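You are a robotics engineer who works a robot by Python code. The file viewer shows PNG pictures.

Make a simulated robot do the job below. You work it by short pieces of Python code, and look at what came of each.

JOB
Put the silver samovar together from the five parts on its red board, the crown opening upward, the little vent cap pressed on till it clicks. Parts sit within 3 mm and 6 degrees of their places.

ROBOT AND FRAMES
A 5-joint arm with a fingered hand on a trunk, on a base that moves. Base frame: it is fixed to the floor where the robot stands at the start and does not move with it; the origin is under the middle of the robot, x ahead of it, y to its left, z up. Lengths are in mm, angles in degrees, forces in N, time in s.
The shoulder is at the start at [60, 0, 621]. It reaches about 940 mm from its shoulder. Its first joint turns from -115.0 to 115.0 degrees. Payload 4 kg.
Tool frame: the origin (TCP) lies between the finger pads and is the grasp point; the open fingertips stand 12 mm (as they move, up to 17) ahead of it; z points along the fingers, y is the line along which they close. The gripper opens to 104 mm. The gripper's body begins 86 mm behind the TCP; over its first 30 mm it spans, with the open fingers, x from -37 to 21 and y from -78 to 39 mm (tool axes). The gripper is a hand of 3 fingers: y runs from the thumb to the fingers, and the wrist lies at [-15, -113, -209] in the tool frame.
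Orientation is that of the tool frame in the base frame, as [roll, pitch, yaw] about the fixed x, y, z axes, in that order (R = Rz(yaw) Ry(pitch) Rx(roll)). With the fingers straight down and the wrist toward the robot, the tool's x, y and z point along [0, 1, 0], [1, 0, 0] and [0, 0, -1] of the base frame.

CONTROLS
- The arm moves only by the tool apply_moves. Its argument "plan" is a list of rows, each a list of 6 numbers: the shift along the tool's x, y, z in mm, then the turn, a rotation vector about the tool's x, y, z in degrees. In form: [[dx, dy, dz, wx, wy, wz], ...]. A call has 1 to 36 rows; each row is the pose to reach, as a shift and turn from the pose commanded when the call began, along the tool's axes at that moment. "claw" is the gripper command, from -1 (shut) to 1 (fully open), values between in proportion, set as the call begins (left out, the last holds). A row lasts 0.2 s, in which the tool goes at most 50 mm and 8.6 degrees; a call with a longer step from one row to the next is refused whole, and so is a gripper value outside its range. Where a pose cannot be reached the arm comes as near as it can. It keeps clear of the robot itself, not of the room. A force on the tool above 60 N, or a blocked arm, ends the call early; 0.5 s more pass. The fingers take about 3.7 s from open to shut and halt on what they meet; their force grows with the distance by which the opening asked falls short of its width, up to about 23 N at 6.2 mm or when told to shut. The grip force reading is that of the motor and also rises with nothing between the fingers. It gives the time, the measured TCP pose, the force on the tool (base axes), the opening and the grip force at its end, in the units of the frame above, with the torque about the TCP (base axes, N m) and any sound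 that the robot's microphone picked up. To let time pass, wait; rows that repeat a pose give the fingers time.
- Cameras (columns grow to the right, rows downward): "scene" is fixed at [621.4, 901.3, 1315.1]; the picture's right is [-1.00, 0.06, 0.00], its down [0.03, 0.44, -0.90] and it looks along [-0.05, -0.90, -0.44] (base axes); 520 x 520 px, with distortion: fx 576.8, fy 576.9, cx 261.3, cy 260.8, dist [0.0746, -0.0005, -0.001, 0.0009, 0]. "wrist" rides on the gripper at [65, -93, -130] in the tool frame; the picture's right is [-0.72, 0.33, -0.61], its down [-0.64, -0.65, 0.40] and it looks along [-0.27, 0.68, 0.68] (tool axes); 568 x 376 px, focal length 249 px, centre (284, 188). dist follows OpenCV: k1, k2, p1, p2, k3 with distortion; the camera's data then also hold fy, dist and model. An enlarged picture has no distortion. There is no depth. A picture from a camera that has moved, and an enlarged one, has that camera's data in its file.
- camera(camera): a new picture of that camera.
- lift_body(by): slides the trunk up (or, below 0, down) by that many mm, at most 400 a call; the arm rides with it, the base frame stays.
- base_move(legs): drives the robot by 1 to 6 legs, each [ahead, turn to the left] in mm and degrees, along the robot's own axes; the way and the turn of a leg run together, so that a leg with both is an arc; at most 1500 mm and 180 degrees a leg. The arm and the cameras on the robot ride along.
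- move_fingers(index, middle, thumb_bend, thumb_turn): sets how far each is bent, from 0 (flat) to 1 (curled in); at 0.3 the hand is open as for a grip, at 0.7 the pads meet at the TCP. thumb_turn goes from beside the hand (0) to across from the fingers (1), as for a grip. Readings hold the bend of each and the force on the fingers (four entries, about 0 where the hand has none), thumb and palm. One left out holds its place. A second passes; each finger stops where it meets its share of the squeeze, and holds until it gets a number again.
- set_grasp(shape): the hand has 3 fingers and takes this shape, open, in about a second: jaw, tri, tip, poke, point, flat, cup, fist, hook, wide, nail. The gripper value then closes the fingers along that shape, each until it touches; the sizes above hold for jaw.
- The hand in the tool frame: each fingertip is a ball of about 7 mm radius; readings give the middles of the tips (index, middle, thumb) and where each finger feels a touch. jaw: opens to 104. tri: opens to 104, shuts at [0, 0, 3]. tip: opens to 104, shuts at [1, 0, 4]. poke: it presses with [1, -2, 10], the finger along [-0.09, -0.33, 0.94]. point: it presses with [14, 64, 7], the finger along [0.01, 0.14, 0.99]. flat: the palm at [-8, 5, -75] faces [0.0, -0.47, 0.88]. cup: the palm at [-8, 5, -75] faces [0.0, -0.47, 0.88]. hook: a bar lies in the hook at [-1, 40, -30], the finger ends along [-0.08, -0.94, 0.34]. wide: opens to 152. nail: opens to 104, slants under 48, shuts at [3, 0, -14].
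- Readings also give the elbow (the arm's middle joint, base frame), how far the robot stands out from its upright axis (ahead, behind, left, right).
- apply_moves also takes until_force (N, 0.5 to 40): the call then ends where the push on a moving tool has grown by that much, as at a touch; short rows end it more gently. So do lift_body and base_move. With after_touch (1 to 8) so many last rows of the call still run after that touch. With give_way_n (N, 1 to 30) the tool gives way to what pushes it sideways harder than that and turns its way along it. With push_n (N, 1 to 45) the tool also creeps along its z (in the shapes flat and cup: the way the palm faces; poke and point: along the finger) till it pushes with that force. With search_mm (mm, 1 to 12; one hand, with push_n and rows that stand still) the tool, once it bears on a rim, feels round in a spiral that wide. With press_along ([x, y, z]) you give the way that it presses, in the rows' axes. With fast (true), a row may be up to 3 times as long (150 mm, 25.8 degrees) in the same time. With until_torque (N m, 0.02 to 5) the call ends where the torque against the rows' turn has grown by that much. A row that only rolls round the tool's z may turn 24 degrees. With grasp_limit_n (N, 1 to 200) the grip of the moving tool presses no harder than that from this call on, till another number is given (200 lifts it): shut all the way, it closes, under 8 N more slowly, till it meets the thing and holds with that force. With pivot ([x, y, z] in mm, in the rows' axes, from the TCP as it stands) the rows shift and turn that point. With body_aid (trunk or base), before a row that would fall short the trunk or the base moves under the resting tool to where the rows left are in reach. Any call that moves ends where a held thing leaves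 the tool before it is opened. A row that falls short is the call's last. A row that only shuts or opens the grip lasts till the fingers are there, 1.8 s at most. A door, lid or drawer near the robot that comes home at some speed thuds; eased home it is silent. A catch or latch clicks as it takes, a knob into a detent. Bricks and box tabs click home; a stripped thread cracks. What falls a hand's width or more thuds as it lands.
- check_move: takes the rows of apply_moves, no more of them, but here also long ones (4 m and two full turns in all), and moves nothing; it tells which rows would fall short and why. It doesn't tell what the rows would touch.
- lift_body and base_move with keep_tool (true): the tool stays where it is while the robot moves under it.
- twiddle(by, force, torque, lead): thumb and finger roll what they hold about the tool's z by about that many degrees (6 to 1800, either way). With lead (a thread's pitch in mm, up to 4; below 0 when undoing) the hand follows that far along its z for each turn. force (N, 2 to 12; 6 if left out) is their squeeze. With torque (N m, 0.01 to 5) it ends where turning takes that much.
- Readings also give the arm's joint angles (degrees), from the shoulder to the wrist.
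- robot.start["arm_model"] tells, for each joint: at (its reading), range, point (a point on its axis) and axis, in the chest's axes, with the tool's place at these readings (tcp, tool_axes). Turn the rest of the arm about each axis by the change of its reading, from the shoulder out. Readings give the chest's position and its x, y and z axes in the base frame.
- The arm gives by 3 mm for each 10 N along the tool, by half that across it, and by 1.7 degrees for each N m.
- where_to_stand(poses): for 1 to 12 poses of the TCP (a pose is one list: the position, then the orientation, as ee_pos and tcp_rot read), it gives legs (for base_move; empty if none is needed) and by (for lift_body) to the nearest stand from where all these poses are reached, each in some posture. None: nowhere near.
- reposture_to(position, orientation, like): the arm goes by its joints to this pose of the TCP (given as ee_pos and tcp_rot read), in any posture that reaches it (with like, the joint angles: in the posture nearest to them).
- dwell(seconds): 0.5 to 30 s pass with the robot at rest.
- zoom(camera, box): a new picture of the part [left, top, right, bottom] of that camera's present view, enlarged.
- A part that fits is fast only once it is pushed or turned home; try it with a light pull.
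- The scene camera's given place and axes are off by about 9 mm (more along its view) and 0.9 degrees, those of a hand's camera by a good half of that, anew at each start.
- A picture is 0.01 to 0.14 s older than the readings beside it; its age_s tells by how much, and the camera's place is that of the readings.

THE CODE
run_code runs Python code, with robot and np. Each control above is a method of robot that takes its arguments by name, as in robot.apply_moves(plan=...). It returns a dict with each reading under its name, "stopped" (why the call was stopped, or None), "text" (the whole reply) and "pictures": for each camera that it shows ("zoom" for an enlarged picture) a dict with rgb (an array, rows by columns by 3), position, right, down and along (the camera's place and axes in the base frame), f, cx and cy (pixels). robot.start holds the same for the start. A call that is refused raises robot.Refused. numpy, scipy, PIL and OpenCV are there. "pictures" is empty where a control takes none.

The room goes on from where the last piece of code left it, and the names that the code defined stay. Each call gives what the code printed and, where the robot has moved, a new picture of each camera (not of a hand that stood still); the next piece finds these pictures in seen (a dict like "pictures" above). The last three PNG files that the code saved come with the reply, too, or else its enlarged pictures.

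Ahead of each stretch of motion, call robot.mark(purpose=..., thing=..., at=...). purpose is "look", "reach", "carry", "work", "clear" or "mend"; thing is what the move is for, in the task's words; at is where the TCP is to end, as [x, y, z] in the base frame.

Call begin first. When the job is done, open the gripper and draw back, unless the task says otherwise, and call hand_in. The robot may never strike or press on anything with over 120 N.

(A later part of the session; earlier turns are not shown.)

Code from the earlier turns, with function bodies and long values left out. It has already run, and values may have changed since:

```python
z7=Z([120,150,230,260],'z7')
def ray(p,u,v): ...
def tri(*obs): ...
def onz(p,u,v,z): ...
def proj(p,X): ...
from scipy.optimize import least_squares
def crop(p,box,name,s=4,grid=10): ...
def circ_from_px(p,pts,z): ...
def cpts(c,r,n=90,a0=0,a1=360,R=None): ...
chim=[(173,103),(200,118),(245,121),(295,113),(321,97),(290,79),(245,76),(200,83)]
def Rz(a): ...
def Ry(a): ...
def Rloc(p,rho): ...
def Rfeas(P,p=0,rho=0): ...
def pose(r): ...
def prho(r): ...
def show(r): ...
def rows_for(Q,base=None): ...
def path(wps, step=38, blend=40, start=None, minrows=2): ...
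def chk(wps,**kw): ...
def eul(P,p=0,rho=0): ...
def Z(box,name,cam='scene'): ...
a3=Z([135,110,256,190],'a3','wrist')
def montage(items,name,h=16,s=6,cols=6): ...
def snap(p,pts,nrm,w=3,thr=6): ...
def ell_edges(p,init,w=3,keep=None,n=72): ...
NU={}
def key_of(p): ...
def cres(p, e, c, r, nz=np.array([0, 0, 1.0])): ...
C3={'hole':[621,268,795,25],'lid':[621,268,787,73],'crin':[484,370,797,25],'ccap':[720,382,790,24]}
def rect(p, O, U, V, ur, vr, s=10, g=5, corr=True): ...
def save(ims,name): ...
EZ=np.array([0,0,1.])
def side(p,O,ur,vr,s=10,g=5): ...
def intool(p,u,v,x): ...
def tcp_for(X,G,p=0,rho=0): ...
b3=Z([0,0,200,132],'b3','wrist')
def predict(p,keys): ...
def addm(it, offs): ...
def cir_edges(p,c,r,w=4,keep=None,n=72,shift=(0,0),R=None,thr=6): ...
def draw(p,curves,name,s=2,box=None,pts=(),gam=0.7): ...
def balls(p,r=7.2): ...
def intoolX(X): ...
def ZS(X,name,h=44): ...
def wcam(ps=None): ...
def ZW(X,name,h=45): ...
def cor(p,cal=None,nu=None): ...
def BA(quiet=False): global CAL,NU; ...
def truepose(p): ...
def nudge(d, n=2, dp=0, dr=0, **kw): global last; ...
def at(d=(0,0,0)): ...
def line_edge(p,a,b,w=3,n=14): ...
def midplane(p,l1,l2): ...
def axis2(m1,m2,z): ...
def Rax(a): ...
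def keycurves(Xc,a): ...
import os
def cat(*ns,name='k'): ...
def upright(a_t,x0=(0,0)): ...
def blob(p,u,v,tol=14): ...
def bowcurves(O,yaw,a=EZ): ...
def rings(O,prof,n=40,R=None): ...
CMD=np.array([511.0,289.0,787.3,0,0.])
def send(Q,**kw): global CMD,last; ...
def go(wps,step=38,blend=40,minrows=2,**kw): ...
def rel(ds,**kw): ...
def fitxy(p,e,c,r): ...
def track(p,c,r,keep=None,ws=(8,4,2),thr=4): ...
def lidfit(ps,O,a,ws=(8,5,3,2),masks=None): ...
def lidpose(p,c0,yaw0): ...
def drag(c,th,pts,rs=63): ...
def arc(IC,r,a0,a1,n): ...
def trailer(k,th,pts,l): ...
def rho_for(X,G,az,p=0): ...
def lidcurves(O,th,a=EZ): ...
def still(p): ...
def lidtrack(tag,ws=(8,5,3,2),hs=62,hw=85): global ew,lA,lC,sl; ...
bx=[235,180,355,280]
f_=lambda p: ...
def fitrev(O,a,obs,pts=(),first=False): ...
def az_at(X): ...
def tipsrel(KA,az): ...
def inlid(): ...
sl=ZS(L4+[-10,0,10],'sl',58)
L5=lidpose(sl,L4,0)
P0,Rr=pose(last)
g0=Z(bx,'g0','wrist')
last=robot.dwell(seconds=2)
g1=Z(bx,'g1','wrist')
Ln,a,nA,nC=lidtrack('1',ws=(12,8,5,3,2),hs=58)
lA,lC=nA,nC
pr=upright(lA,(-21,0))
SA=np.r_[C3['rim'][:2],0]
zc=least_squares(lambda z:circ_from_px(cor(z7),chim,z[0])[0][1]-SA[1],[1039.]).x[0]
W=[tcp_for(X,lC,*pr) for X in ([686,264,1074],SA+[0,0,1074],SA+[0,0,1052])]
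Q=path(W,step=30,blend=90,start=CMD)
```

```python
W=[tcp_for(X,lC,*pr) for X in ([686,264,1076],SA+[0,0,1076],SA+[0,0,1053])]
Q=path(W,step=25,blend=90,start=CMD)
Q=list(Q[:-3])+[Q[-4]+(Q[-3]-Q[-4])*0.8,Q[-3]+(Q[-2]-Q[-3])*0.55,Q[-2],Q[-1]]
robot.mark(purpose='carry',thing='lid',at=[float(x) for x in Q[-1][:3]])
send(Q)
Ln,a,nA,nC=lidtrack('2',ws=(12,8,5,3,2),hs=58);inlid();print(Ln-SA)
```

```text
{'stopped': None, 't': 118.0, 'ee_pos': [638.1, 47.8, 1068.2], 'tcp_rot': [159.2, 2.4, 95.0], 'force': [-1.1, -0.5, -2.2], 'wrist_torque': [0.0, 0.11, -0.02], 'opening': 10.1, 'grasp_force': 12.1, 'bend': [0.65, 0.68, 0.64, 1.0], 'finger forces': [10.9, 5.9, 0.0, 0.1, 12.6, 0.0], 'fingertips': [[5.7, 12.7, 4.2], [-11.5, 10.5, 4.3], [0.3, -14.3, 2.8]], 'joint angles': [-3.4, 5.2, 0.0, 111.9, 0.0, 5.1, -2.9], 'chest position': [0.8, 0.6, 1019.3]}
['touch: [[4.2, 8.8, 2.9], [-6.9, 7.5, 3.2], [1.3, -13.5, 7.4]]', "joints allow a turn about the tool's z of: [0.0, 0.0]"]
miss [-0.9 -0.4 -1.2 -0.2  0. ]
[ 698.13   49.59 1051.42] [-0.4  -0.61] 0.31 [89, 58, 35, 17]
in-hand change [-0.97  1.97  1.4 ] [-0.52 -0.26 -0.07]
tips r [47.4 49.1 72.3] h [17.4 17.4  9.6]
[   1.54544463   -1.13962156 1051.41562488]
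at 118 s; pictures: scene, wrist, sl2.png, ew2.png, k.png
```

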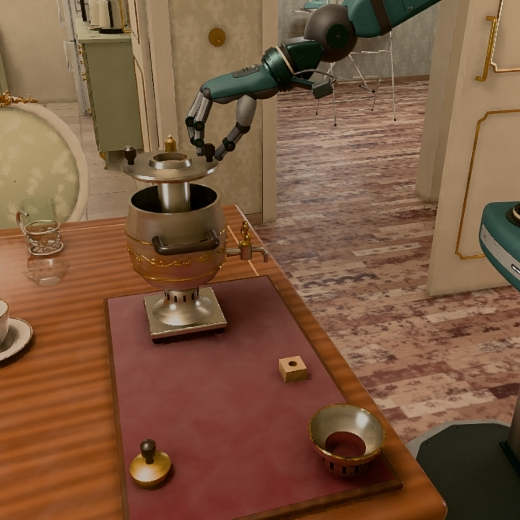

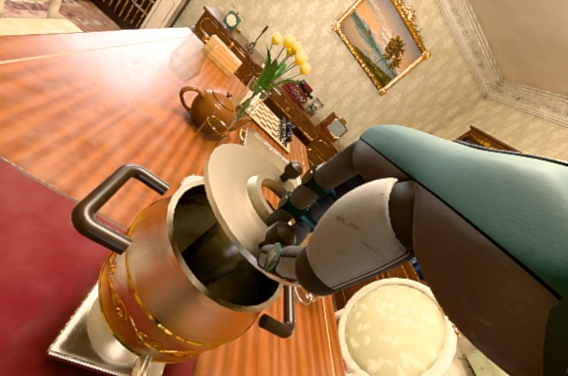

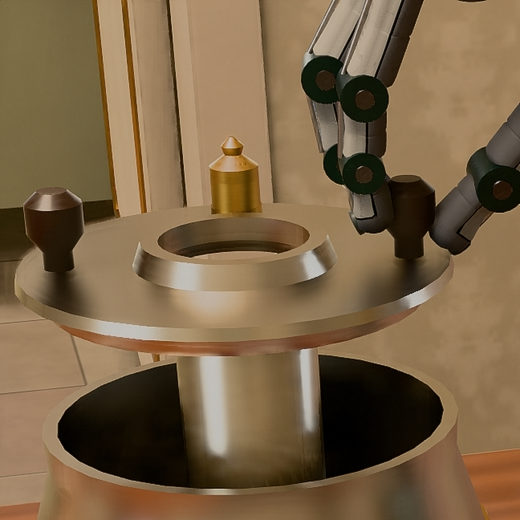

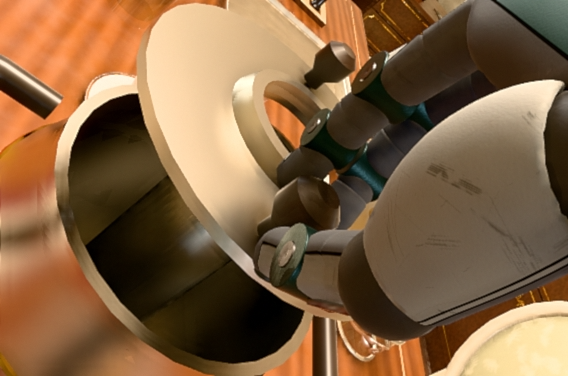

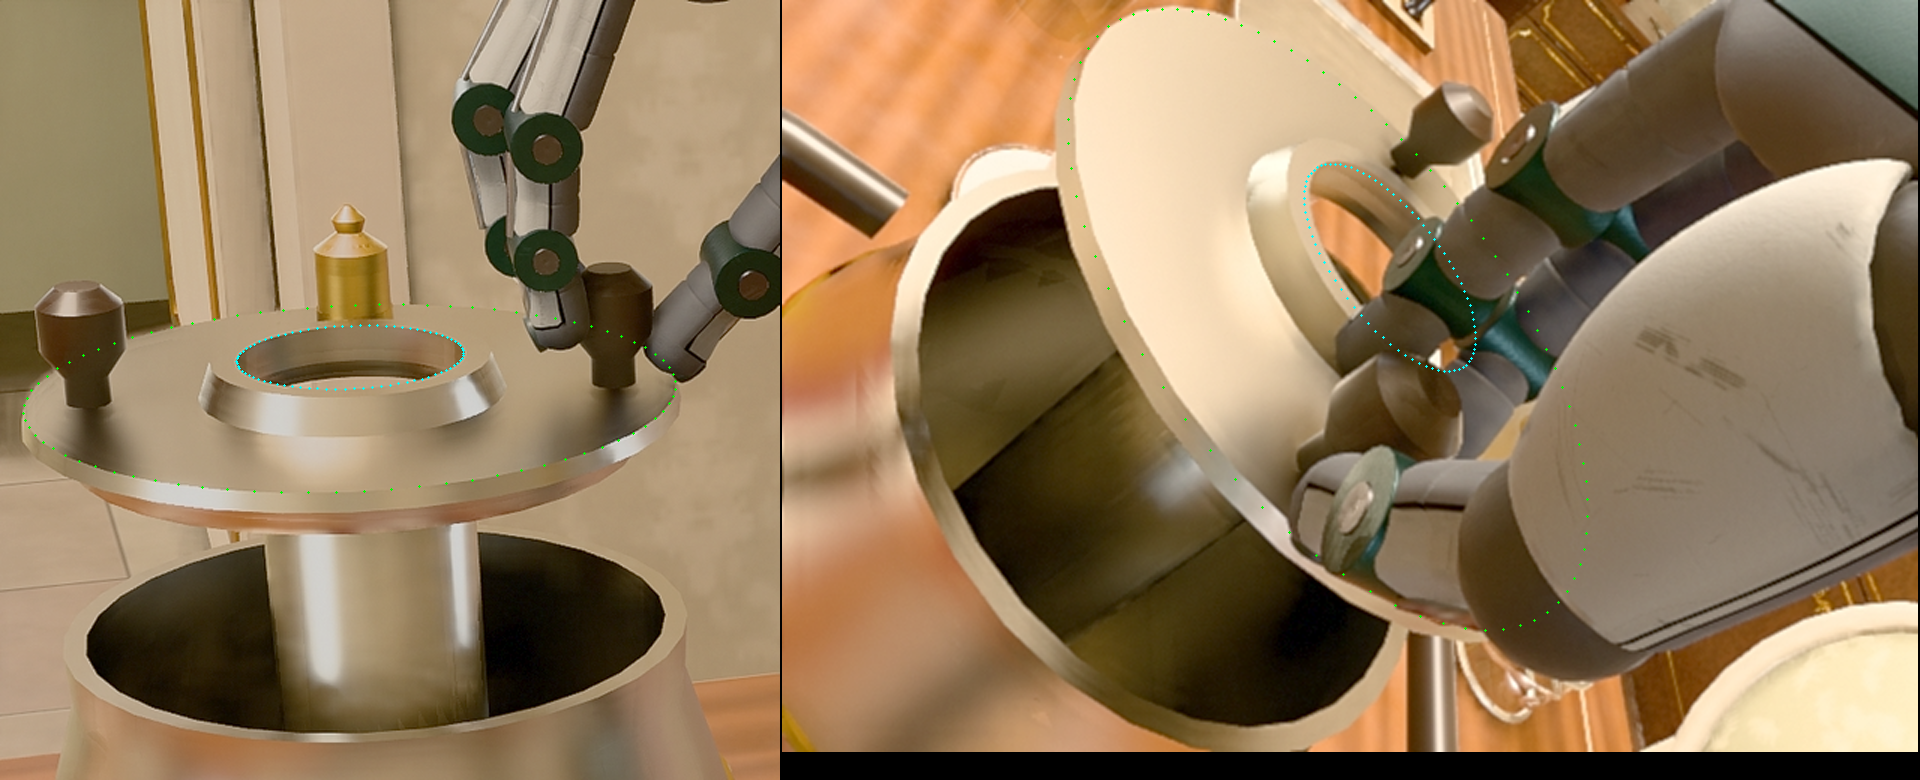

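```python
def register(p,obs):
    # obs: (edges, centre, radius) of fixed circles; sets this picture's pose error
    k=key_of(p)
    def f(x):
        q=cor(p,nu={k:x});return np.r_[np.concatenate([cres(q,e,np.asarray(c),r) for e,c,r in obs])/0.8,x/[1,1,1,.15,.15,.15]]
    s=least_squares(f,NU.get(k,np.zeros(6)),loss='soft_l1');NU[k]=s.x;print('reg',s.x.round(2),np.median(np.abs(s.fun)).round(2))
RC=C3['rim'][:3];RR=C3['rim'][3]
keep=lambda u,v:(u<132 and v>85) or (v>322 and u<300) or (u<200 and v>250)
for w_ in (6,3):
    e=cir_edges(ew,RC,RR,w_,keep,n=120,thr=15);register(ew,[(e,RC,RR)])
c,_=track(sl,RC,RR,lambda u,v:v>365 and not(175<u<325 and v<470),ws=(3,2),thr=10);print('rim in scene',c-RC)
Ln,a=lidfit([sl,ew],Ln,a,ws=(4,2,2));print(Ln-SA)
print(lidfit([sl],Ln,a,ws=(2,))[0]-SA,lidfit([ew],Ln,a,ws=(3,2))[0]-SA)
draw(ew,rings(Ln,[(71.7,0),(24.9,8)],80,Rax(a))+[cpts(RC,RR)],'k',s=2,pts=e)
```

```text
reg [-1.47 -0.94 -1.11  0.03 -0.03  0.02] 0.28
reg [-1.51 -0.96 -1.13  0.   -0.04 -0.  ] 0.35
rim in scene [-0.03527785  0.01450892  0.        ]
[ 697.97   51.34 1051.97] [-0.3  -0.67] 0.23 [87, 58, 56, 40]
[   1.39427835    0.61044122 1051.9676138 ]
[ 698.03   50.14 1051.57] [-0.31 -0.61] 0.22 [87, 58]
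[ 697.97   51.34 1052.01] [-0.36 -0.83] 0.23 [56, 41]
[   1.44732319   -0.59770277 1051.5678284 ] [   1.38597253    0.60075024 1052.00720659]
at 118 s; pictures: k.png
```

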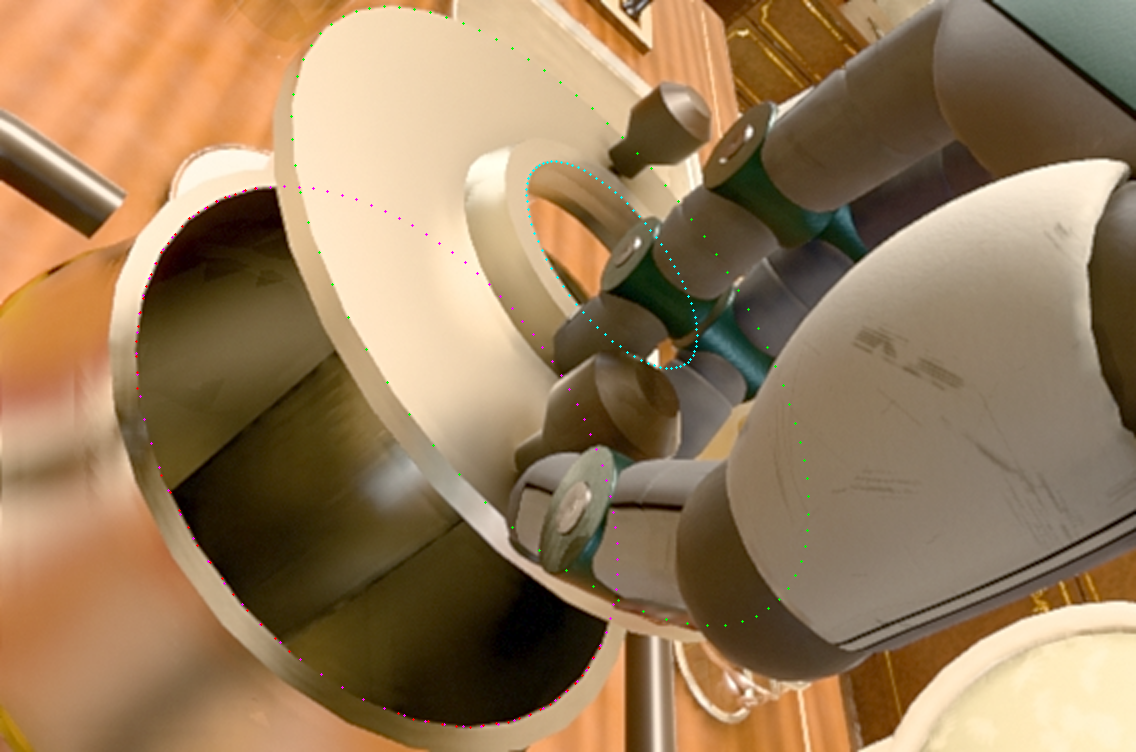

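```python
P,R=pose(last);lA=R.T@a;lC=R.T@(Ln-P)
robot.mark(purpose='carry',thing='lid',at=at([-1.3,-0.3,-51.3]))
rel([[-1.1,-0.3,-3]]+[[-1.3,-0.3,-z] for z in (6,9,12,16,21,26,31,36,40,43,46,48.5,50.5,52)],until_force=2.5)
Ln,a,nA,nC=lidtrack('3',ws=(8,5,3,2),hs=58);inlid();print(Ln-SA)
```

```text
{'stopped': None, 't': 121.5, 'ee_pos': [638.0, 47.2, 1017.2], 'tcp_rot': [159.3, 2.5, 94.9], 'force': [0.5, -0.4, -1.4], 'wrist_torque': [-0.06, 0.12, 0.04], 'opening': 9.2, 'grasp_force': 12.5, 'bend': [0.65, 0.66, 0.65, 1.0], 'finger forces': [9.4, 4.2, 0.0, 0.0, 12.9, 0.0], 'fingertips': [[5.0, 12.5, 4.2], [-11.3, 10.6, 4.0], [-0.6, -14.7, 3.3]], 'joint angles': [-3.4, 8.6, 0.0, 116.7, 0.0, -3.1, -2.9], 'chest position': [0.8, 0.6, 1019.3]}
['touch: [[3.9, 9.8, 2.8], [-7.9, 7.7, 4.8], [-1.0, -12.2, 5.1]]', "joints allow a turn about the tool's z of: [0.0, 0.0]"]
miss [ 0.6 -0.6  0.2 -0.  -0. ]
[ 695.92   50.38 1000.44] [-0.12 -0.16] 0.35 [72, 32, 36, 10]
in-hand change [-0.04 -1.97 -0.28] [0.39 0.12 0.02]
tips r [45.3 47.6 70.6] h [17.1 17.4  8.7]
[  -0.65701079   -0.35581034 1000.435964  ]
at 121 s; pictures: scene, wrist, sl3.png, ew3.png, k.png
```

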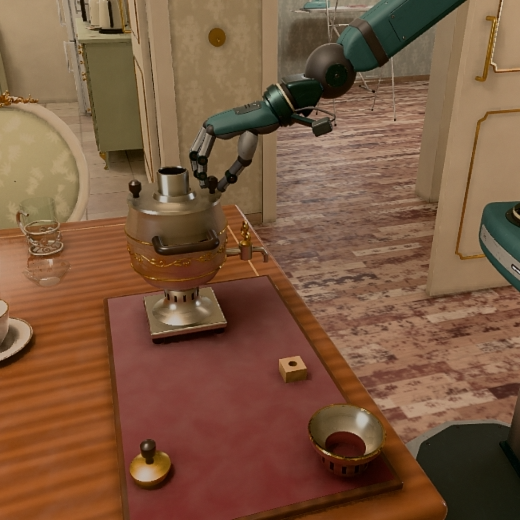

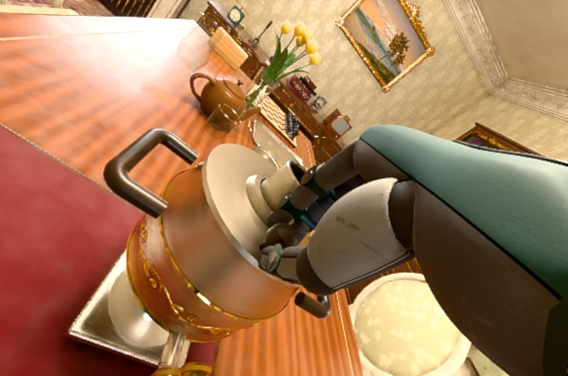

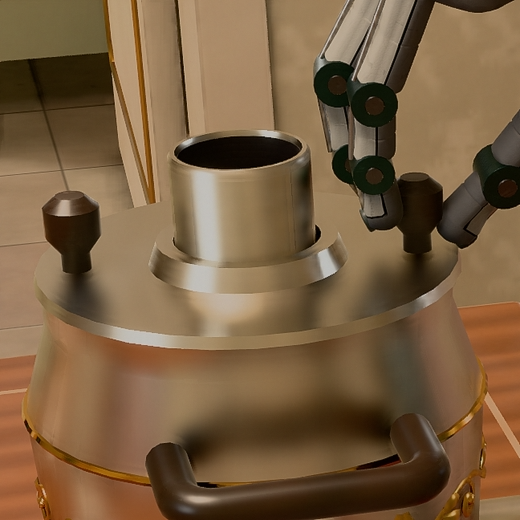

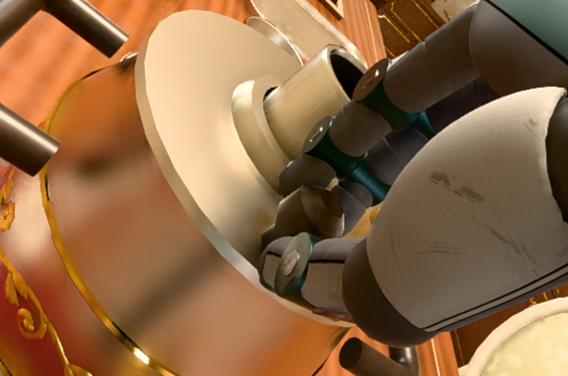

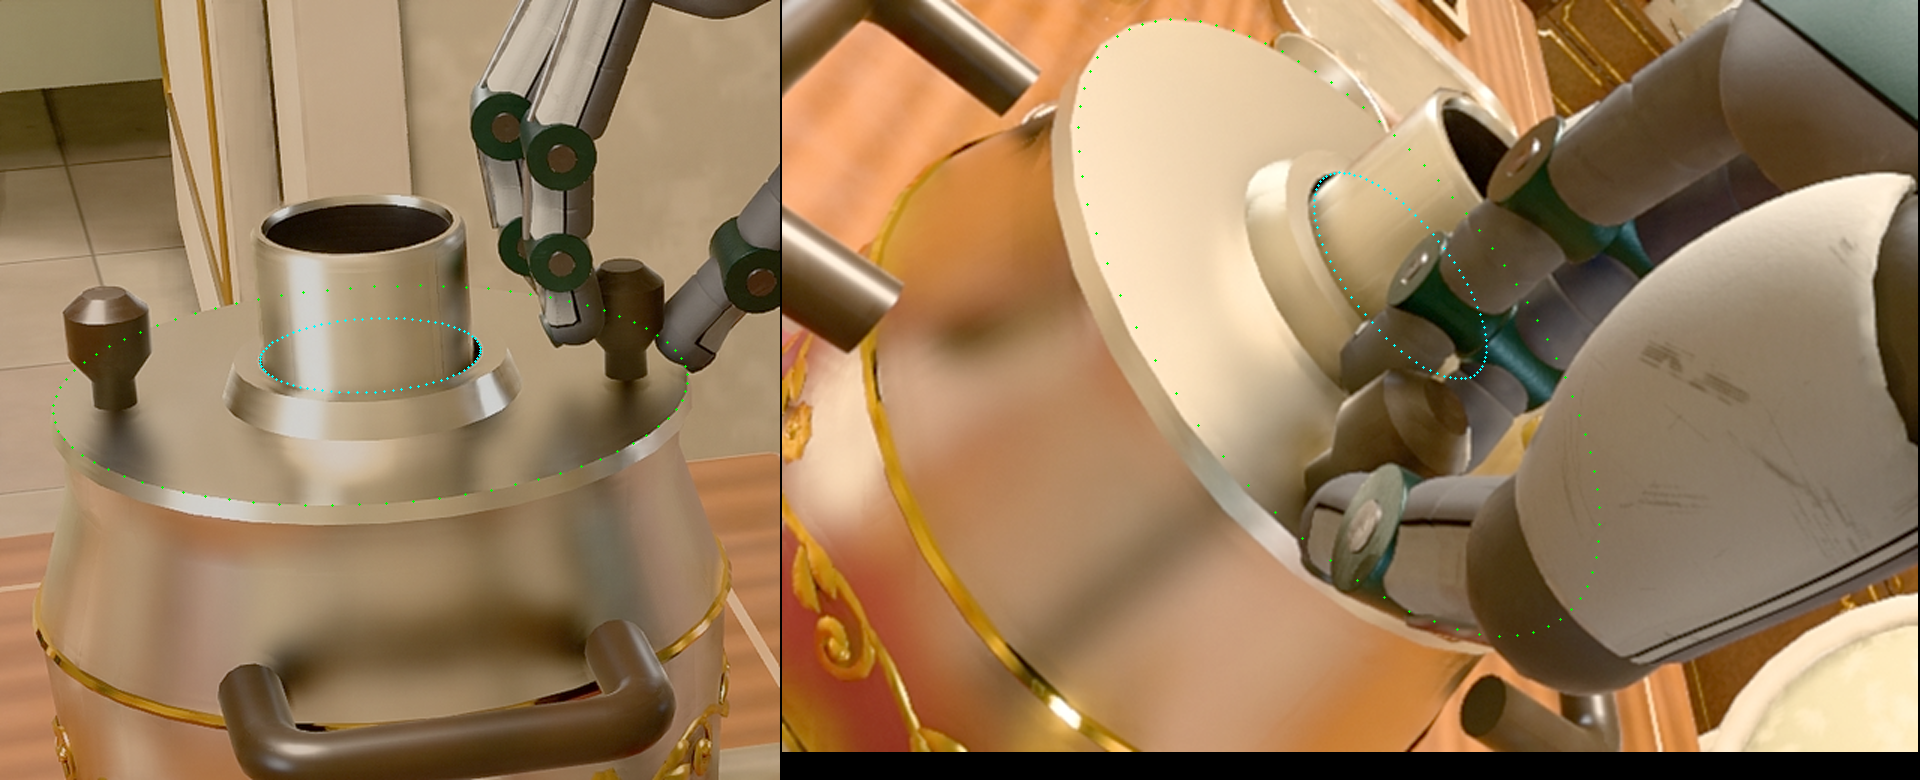

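```python
robot.mark(purpose='work',thing='lid',at=at([0,0,-2]))
rel([[0.3,0,-z] for z in (1,2,3,4)],until_force=4)
Ln,a,nA,nC=lidtrack('3',ws=(8,5,3,2),hs=58);inlid();print(Ln-SA)
ka=onz(cor(sl),*proj(cor(sl),Ln+[-58,-3,26]),1026.4)
```

```text
{'stopped': "stopped in row 4: the force on the tool changed by as much as was asked; the commanded pose now lies on the row's line, as far along as the tool got", 't': 122.8, 'ee_pos': [637.9, 47.0, 1017.3], 'tcp_rot': [159.3, 2.5, 94.9], 'force': [0.2, 0.5, -1.6], 'wrist_torque': [-0.04, 0.11, 0.08], 'opening': 9.5, 'grasp_force': 11.4, 'bend': [0.65, 0.67, 0.65, 1.0], 'finger forces': [10.0, 3.5, 0.0, 0.1, 13.3, 0.0], 'fingertips': [[5.0, 12.5, 4.2], [-11.3, 10.6, 4.0], [0.2, -13.8, 3.0]], 'joint angles': [-3.4, 8.6, 0.0, 116.6, 0.0, -3.0, -3.0], 'chest position': [0.8, 0.6, 1019.2]}
['touch: [[4.4, 9.0, 2.8], [-8.4, 7.6, 2.5], [0.0, -13.2, 6.4]]', "joints allow a turn about the tool's z of: [0.0, 0.0]", "stopped in row 4: the force on the tool changed by as much as was asked; the commanded pose now lies on the row's line, as far along as the tool got"]
miss [-0.  -0.6  4.2 -0.  -0. ]
[ 696.03   49.19 1000.77] [-1.33 -0.51] 0.8 [52, 39, 50, 24]
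in-hand change [-1.05 -1.79 -0.42] [ 0.14 -1.04 -0.39]
tips r [45.2 47.1 69.8] h [17.8 18.2 10.5]
[  -0.55231807   -1.54048169 1000.7706945 ]
at 123 s; pictures: scene, wrist, sl3.png, ew3.png, k.png
```

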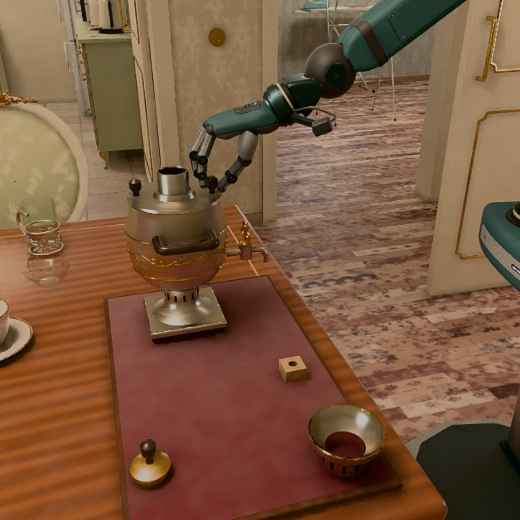

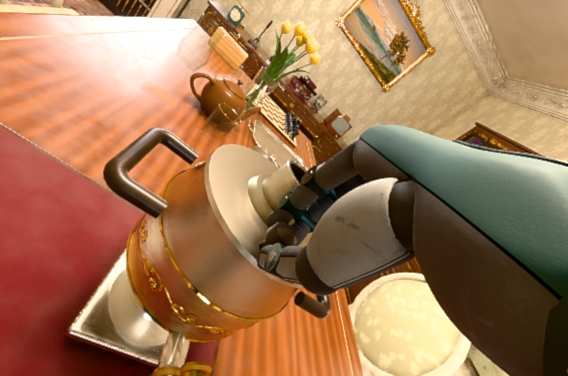

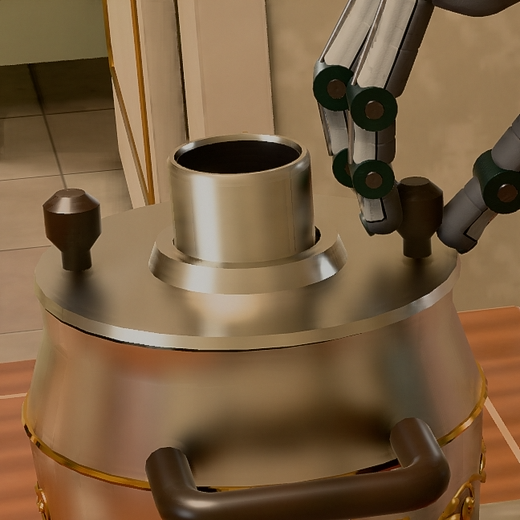

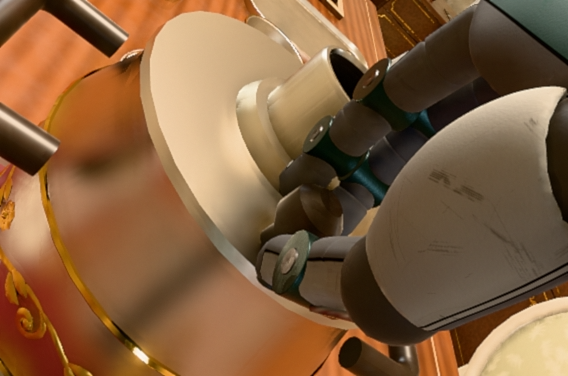

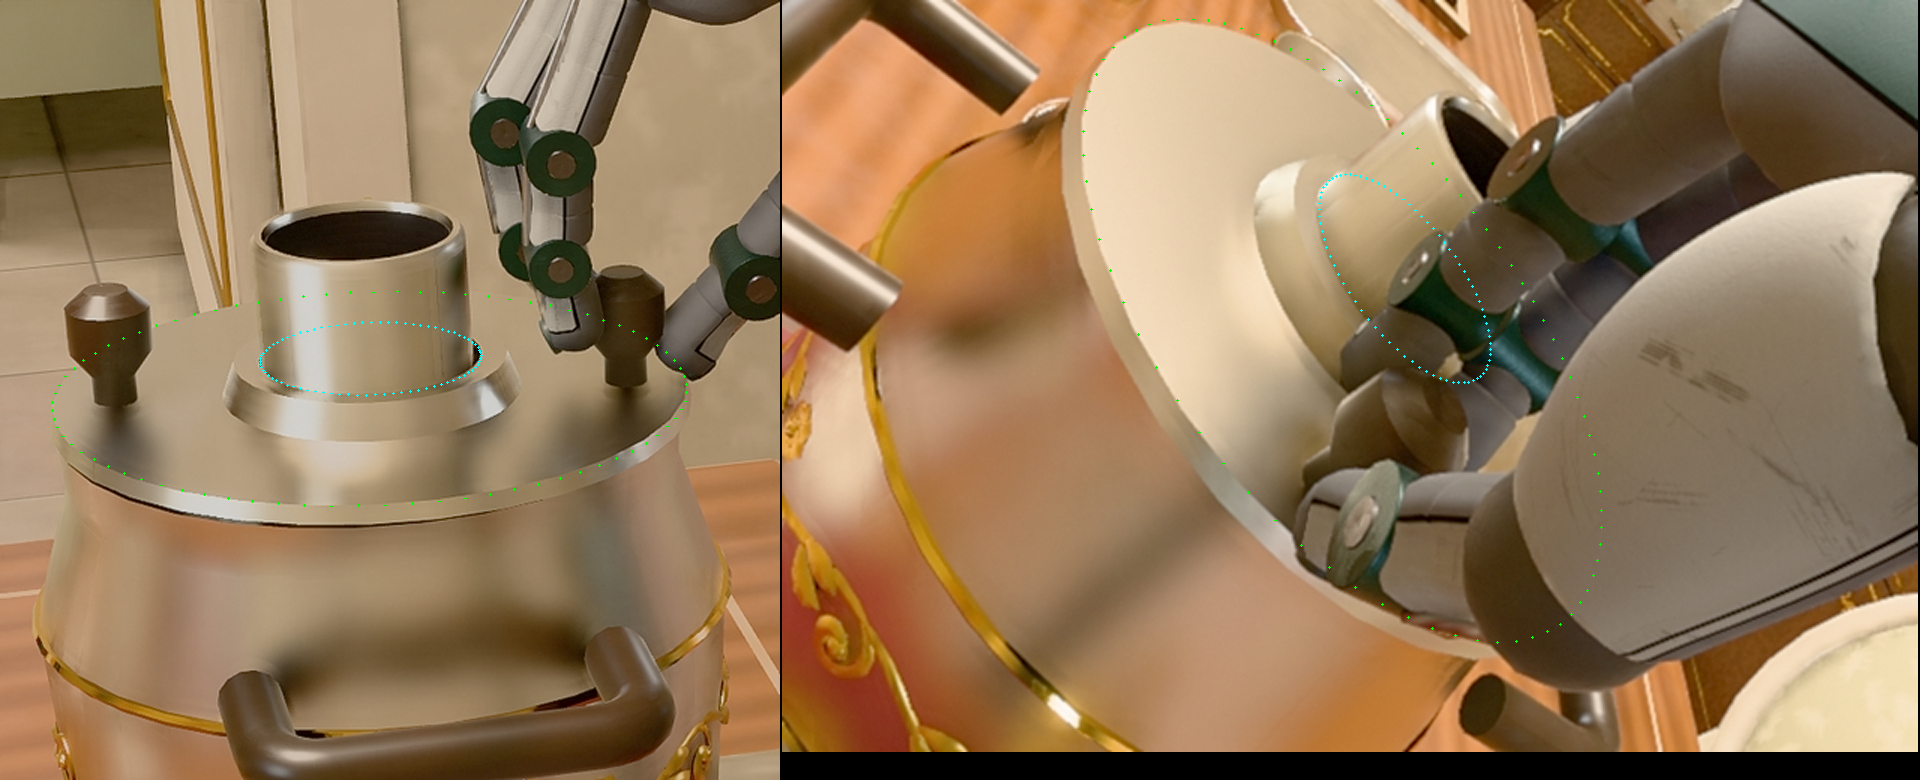

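```python
CR=np.array([484.8,378.4,772.3]);CC=np.array([719.0,384.0,772.3])
pc1=ZS(CR+[0,0,22],'pc1',44)
pc2=ZS(CC+[0,0,24],'pc2',30)
print(pc1['rgb'].shape,pc1['f'],pc2['f'])
```

```text
(520, 520, 3) 3429.7 5032.3
at 123 s; pictures: pc1.png, pc2.png
```

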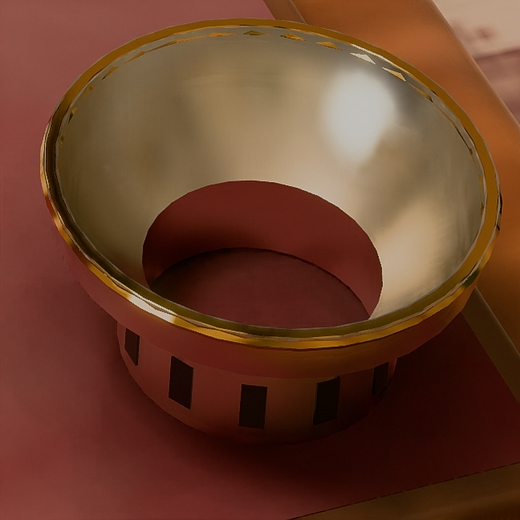

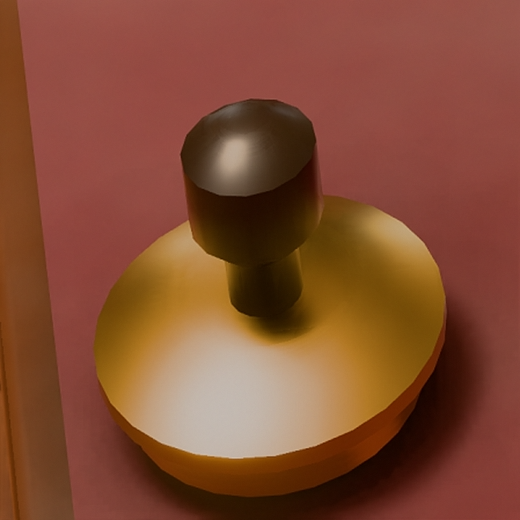

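```python
prof=[(24.5,0),(24.5,20),(29,0),(47,42),(47,34)]
draw(pc1,rings(CR,prof,60),'o1',2,gam=0.55)
prof2=[(23.7,13.1),(23.7,9),(19,0),(9,43),(9,31),(5,21)]
draw(pc2,rings(CC,prof2,60),'o2',2,gam=0.55)
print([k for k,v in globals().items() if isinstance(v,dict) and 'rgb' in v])
```

```text
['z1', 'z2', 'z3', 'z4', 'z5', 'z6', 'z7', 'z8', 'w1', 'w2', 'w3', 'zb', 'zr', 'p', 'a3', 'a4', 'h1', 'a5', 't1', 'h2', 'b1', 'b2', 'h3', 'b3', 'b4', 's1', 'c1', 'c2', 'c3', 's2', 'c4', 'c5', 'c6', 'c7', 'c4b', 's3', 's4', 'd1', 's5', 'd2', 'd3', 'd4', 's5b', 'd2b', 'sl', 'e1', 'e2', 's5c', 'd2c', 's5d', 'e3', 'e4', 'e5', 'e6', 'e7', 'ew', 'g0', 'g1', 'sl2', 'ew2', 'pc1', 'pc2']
at 123 s; pictures: o1.png, o2.png
```

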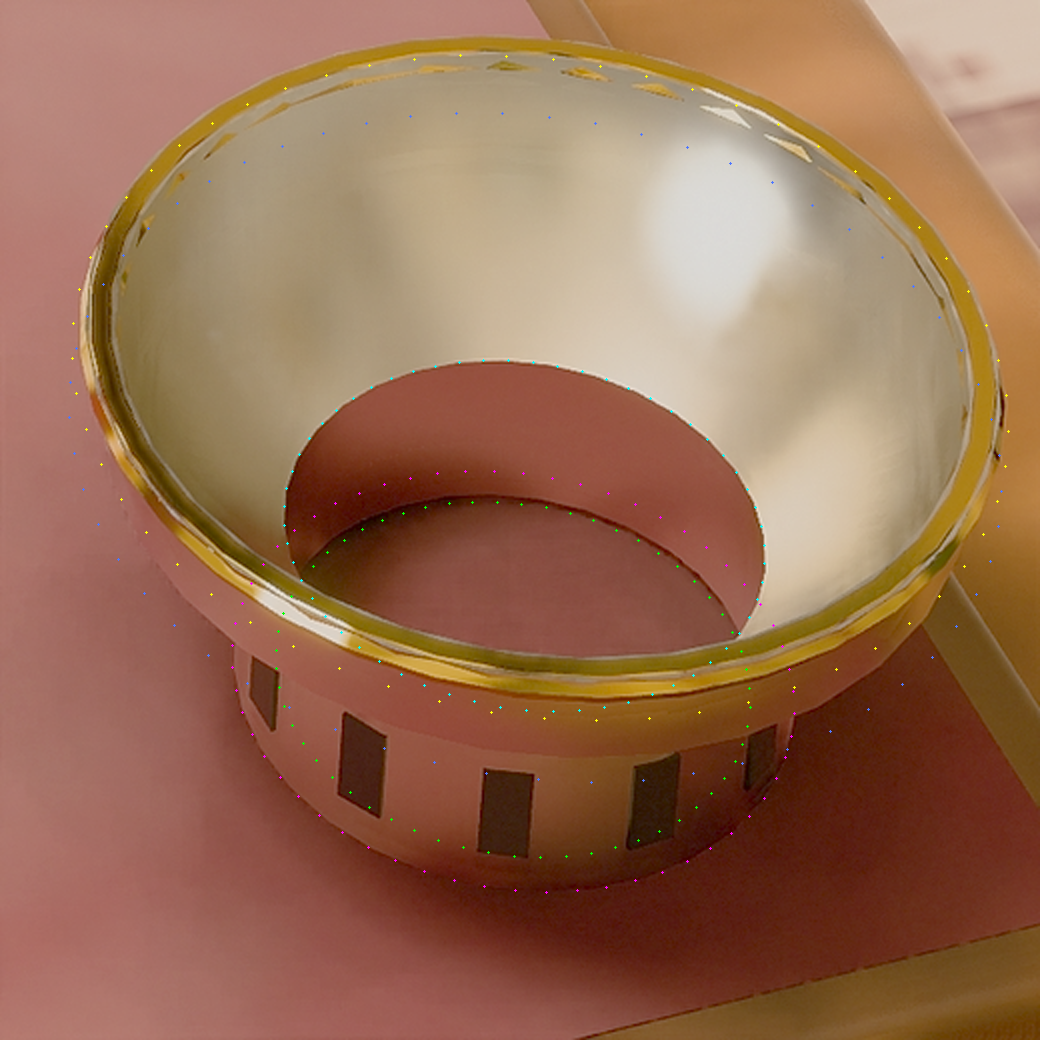

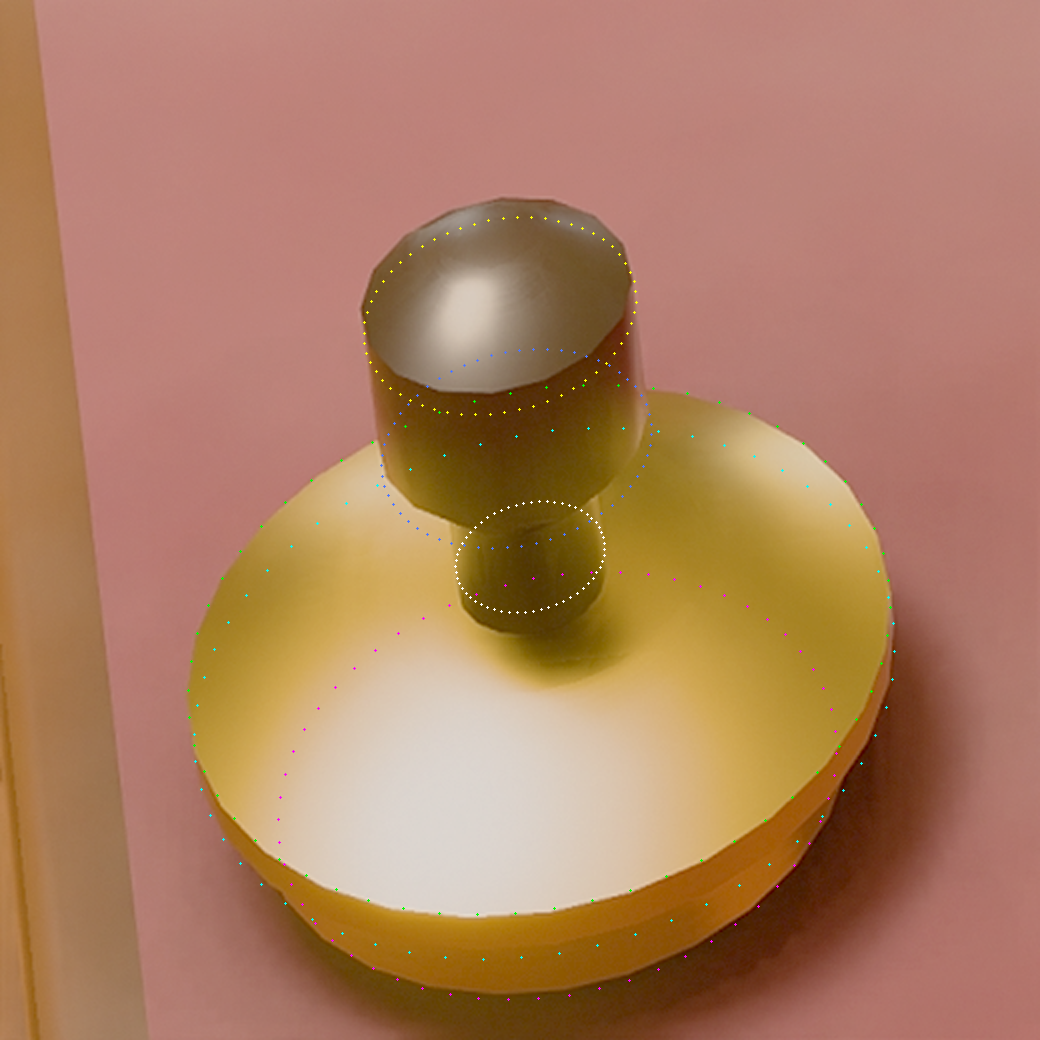

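```python
prof=[(24.5,20),(29,0),(45,44),(45,36),(42,44),(29,20)]
draw(pc1,rings(CR,prof,90),'o1',2,gam=0.55)
draw(a3,rings(CR,prof,60),'o2',2,gam=0.55)
draw(b3,rings(CR,prof,60),'o3',2,gam=0.55)
for p_ in (a3,b3):print(cor(p_)['position'],p_['cam'])
```

```text
[ 322.50967388  251.67763906 1071.42989924] wrist
[378.11460904 218.80430275 953.87102327] wrist
at 123 s; pictures: o1.png, o2.png, o3.png
```

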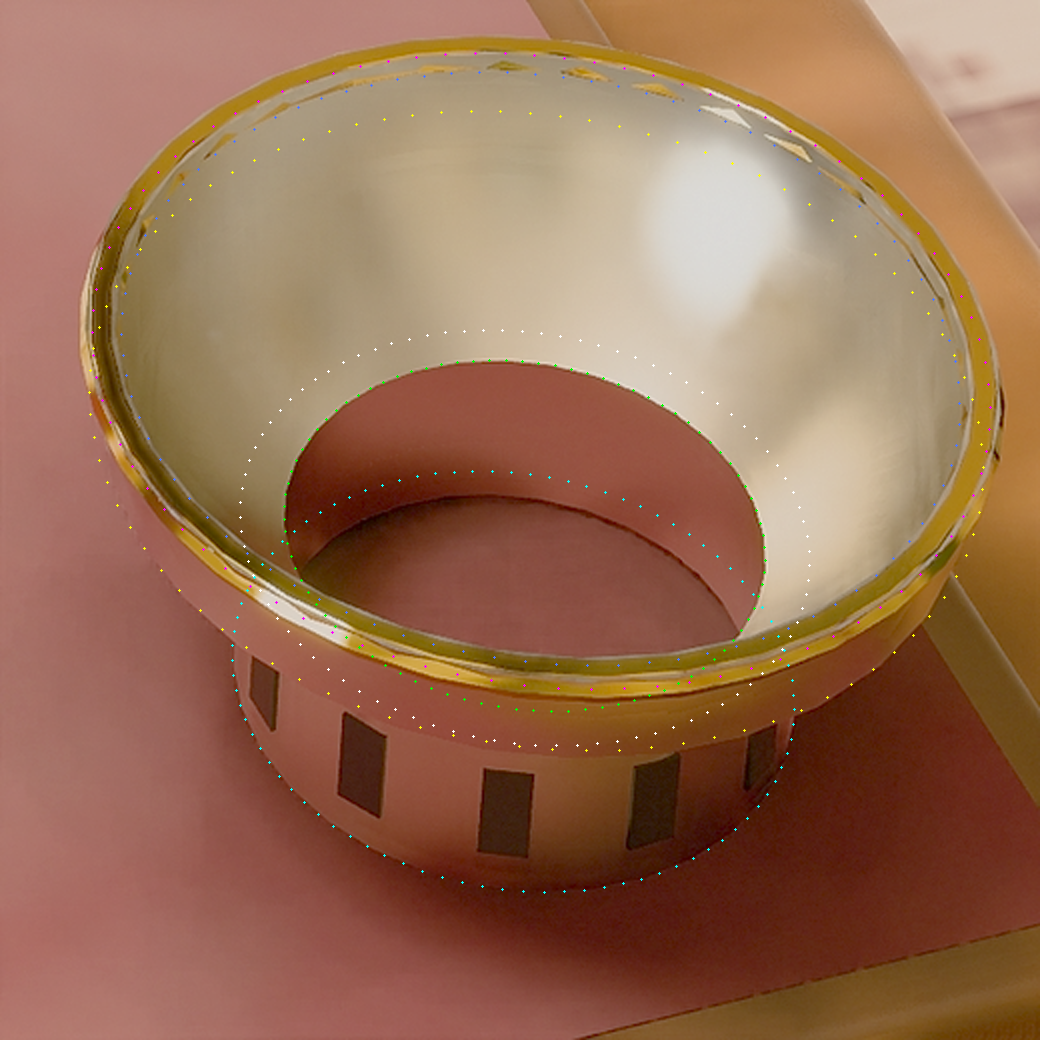

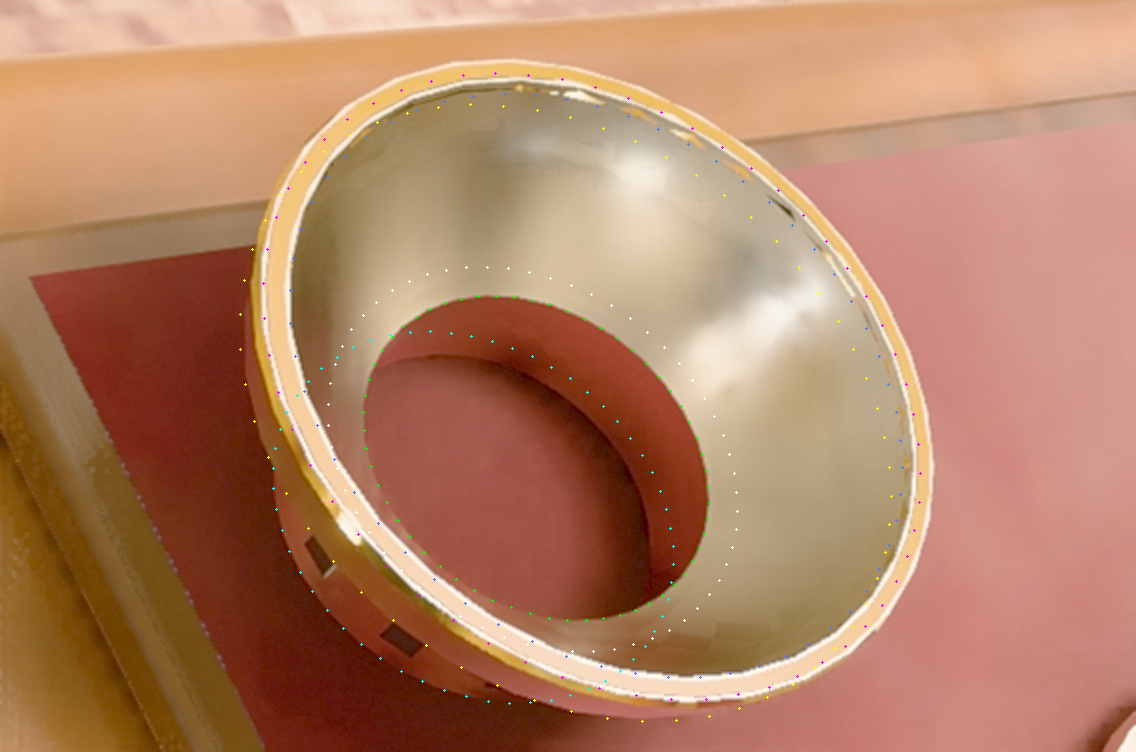

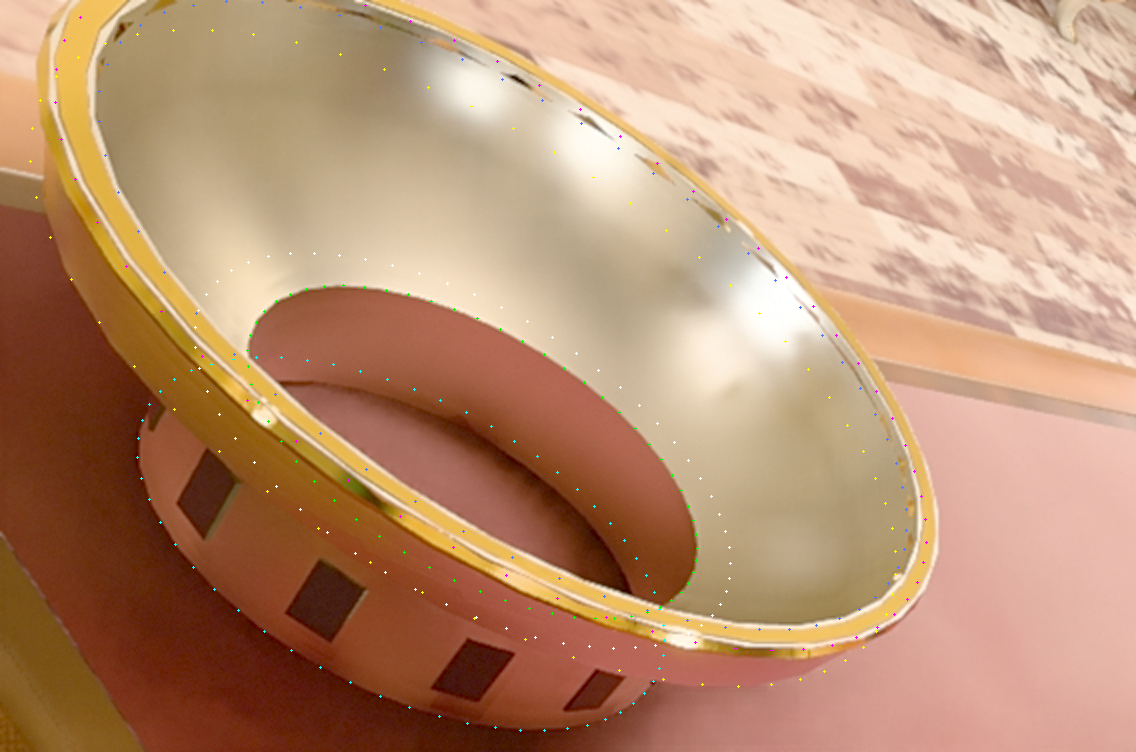

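```python
robot.mark(purpose='clear',thing='lid',at=at((0,0,26)))
rel([(-0.2,0,0.3),(-0.3,0,0.6),(-0.3,0,1.2),(-0.3,0,4),(-0.3,0,10),(-0.3,0,18),(-1,0,26)],claw=-0.56)
s_=ZS(np.r_[SA[:2],1005],'lidrel',50)
```

```text
{'stopped': None, 't': 125.3, 'ee_pos': [636.5, 47.5, 1045.7], 'tcp_rot': [159.3, 2.5, 94.9], 'force': [1.0, 0.2, -0.6], 'wrist_torque': [0.02, 0.03, -0.01], 'opening': 24.8, 'grasp_force': 0.0, 'bend': [0.61, 0.61, 0.61, 1.0], 'finger forces': [0.0, 0.1, 0.1, 0.1, 0.0, 0.0], 'fingertips': [[6.1, 18.8, 4.4], [-11.8, 19.0, 3.7], [0.5, -19.8, 2.9]], 'joint angles': [-3.4, 6.4, 0.0, 114.6, 0.0, 1.3, -3.0], 'chest position': [0.8, 0.6, 1019.3]}
["joints allow a turn about the tool's z of: [0.0, 0.0]"]
miss [-0.4  0.5  2.4  0.   0. ]
at 125 s; pictures: scene, wrist, lidrel.png
```

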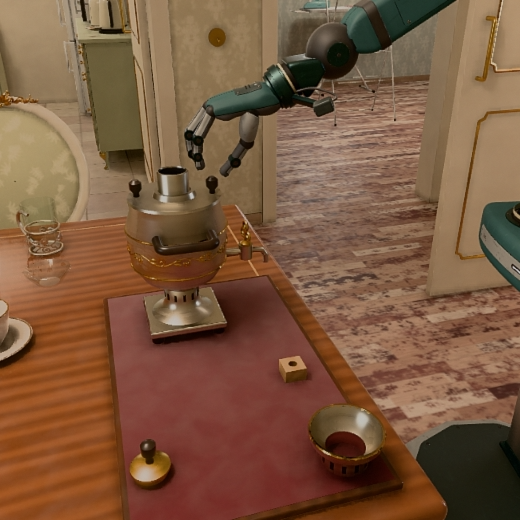

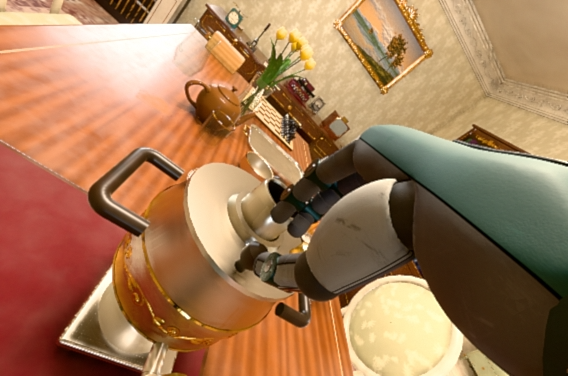

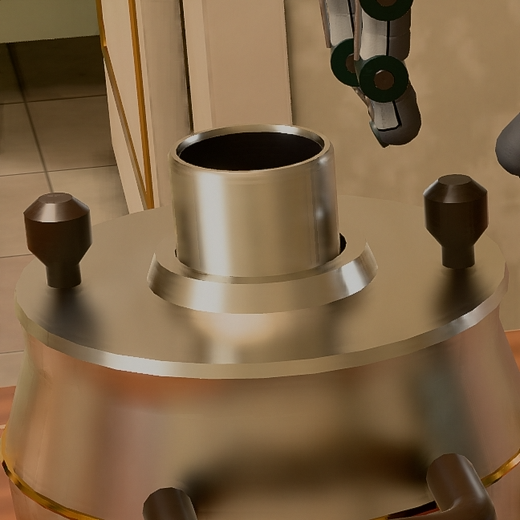

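```python
print(SA)
sw_=ZW(np.r_[SA[:2],1005],'lidw',75)
O=np.r_[SA[:2],1000.7]
pr=[(71.7,0),(71.7,-4),(30.5,8),(23.3,36.5)]
draw(s_,rings(O,pr,90),'o1',2);draw(sw_,rings(O,pr,90),'o2',2)
os.remove('lidw.png')
```

```text
[696.58048906  50.73429471   0.        ]
at 125 s; pictures: o1.png, o2.png
```

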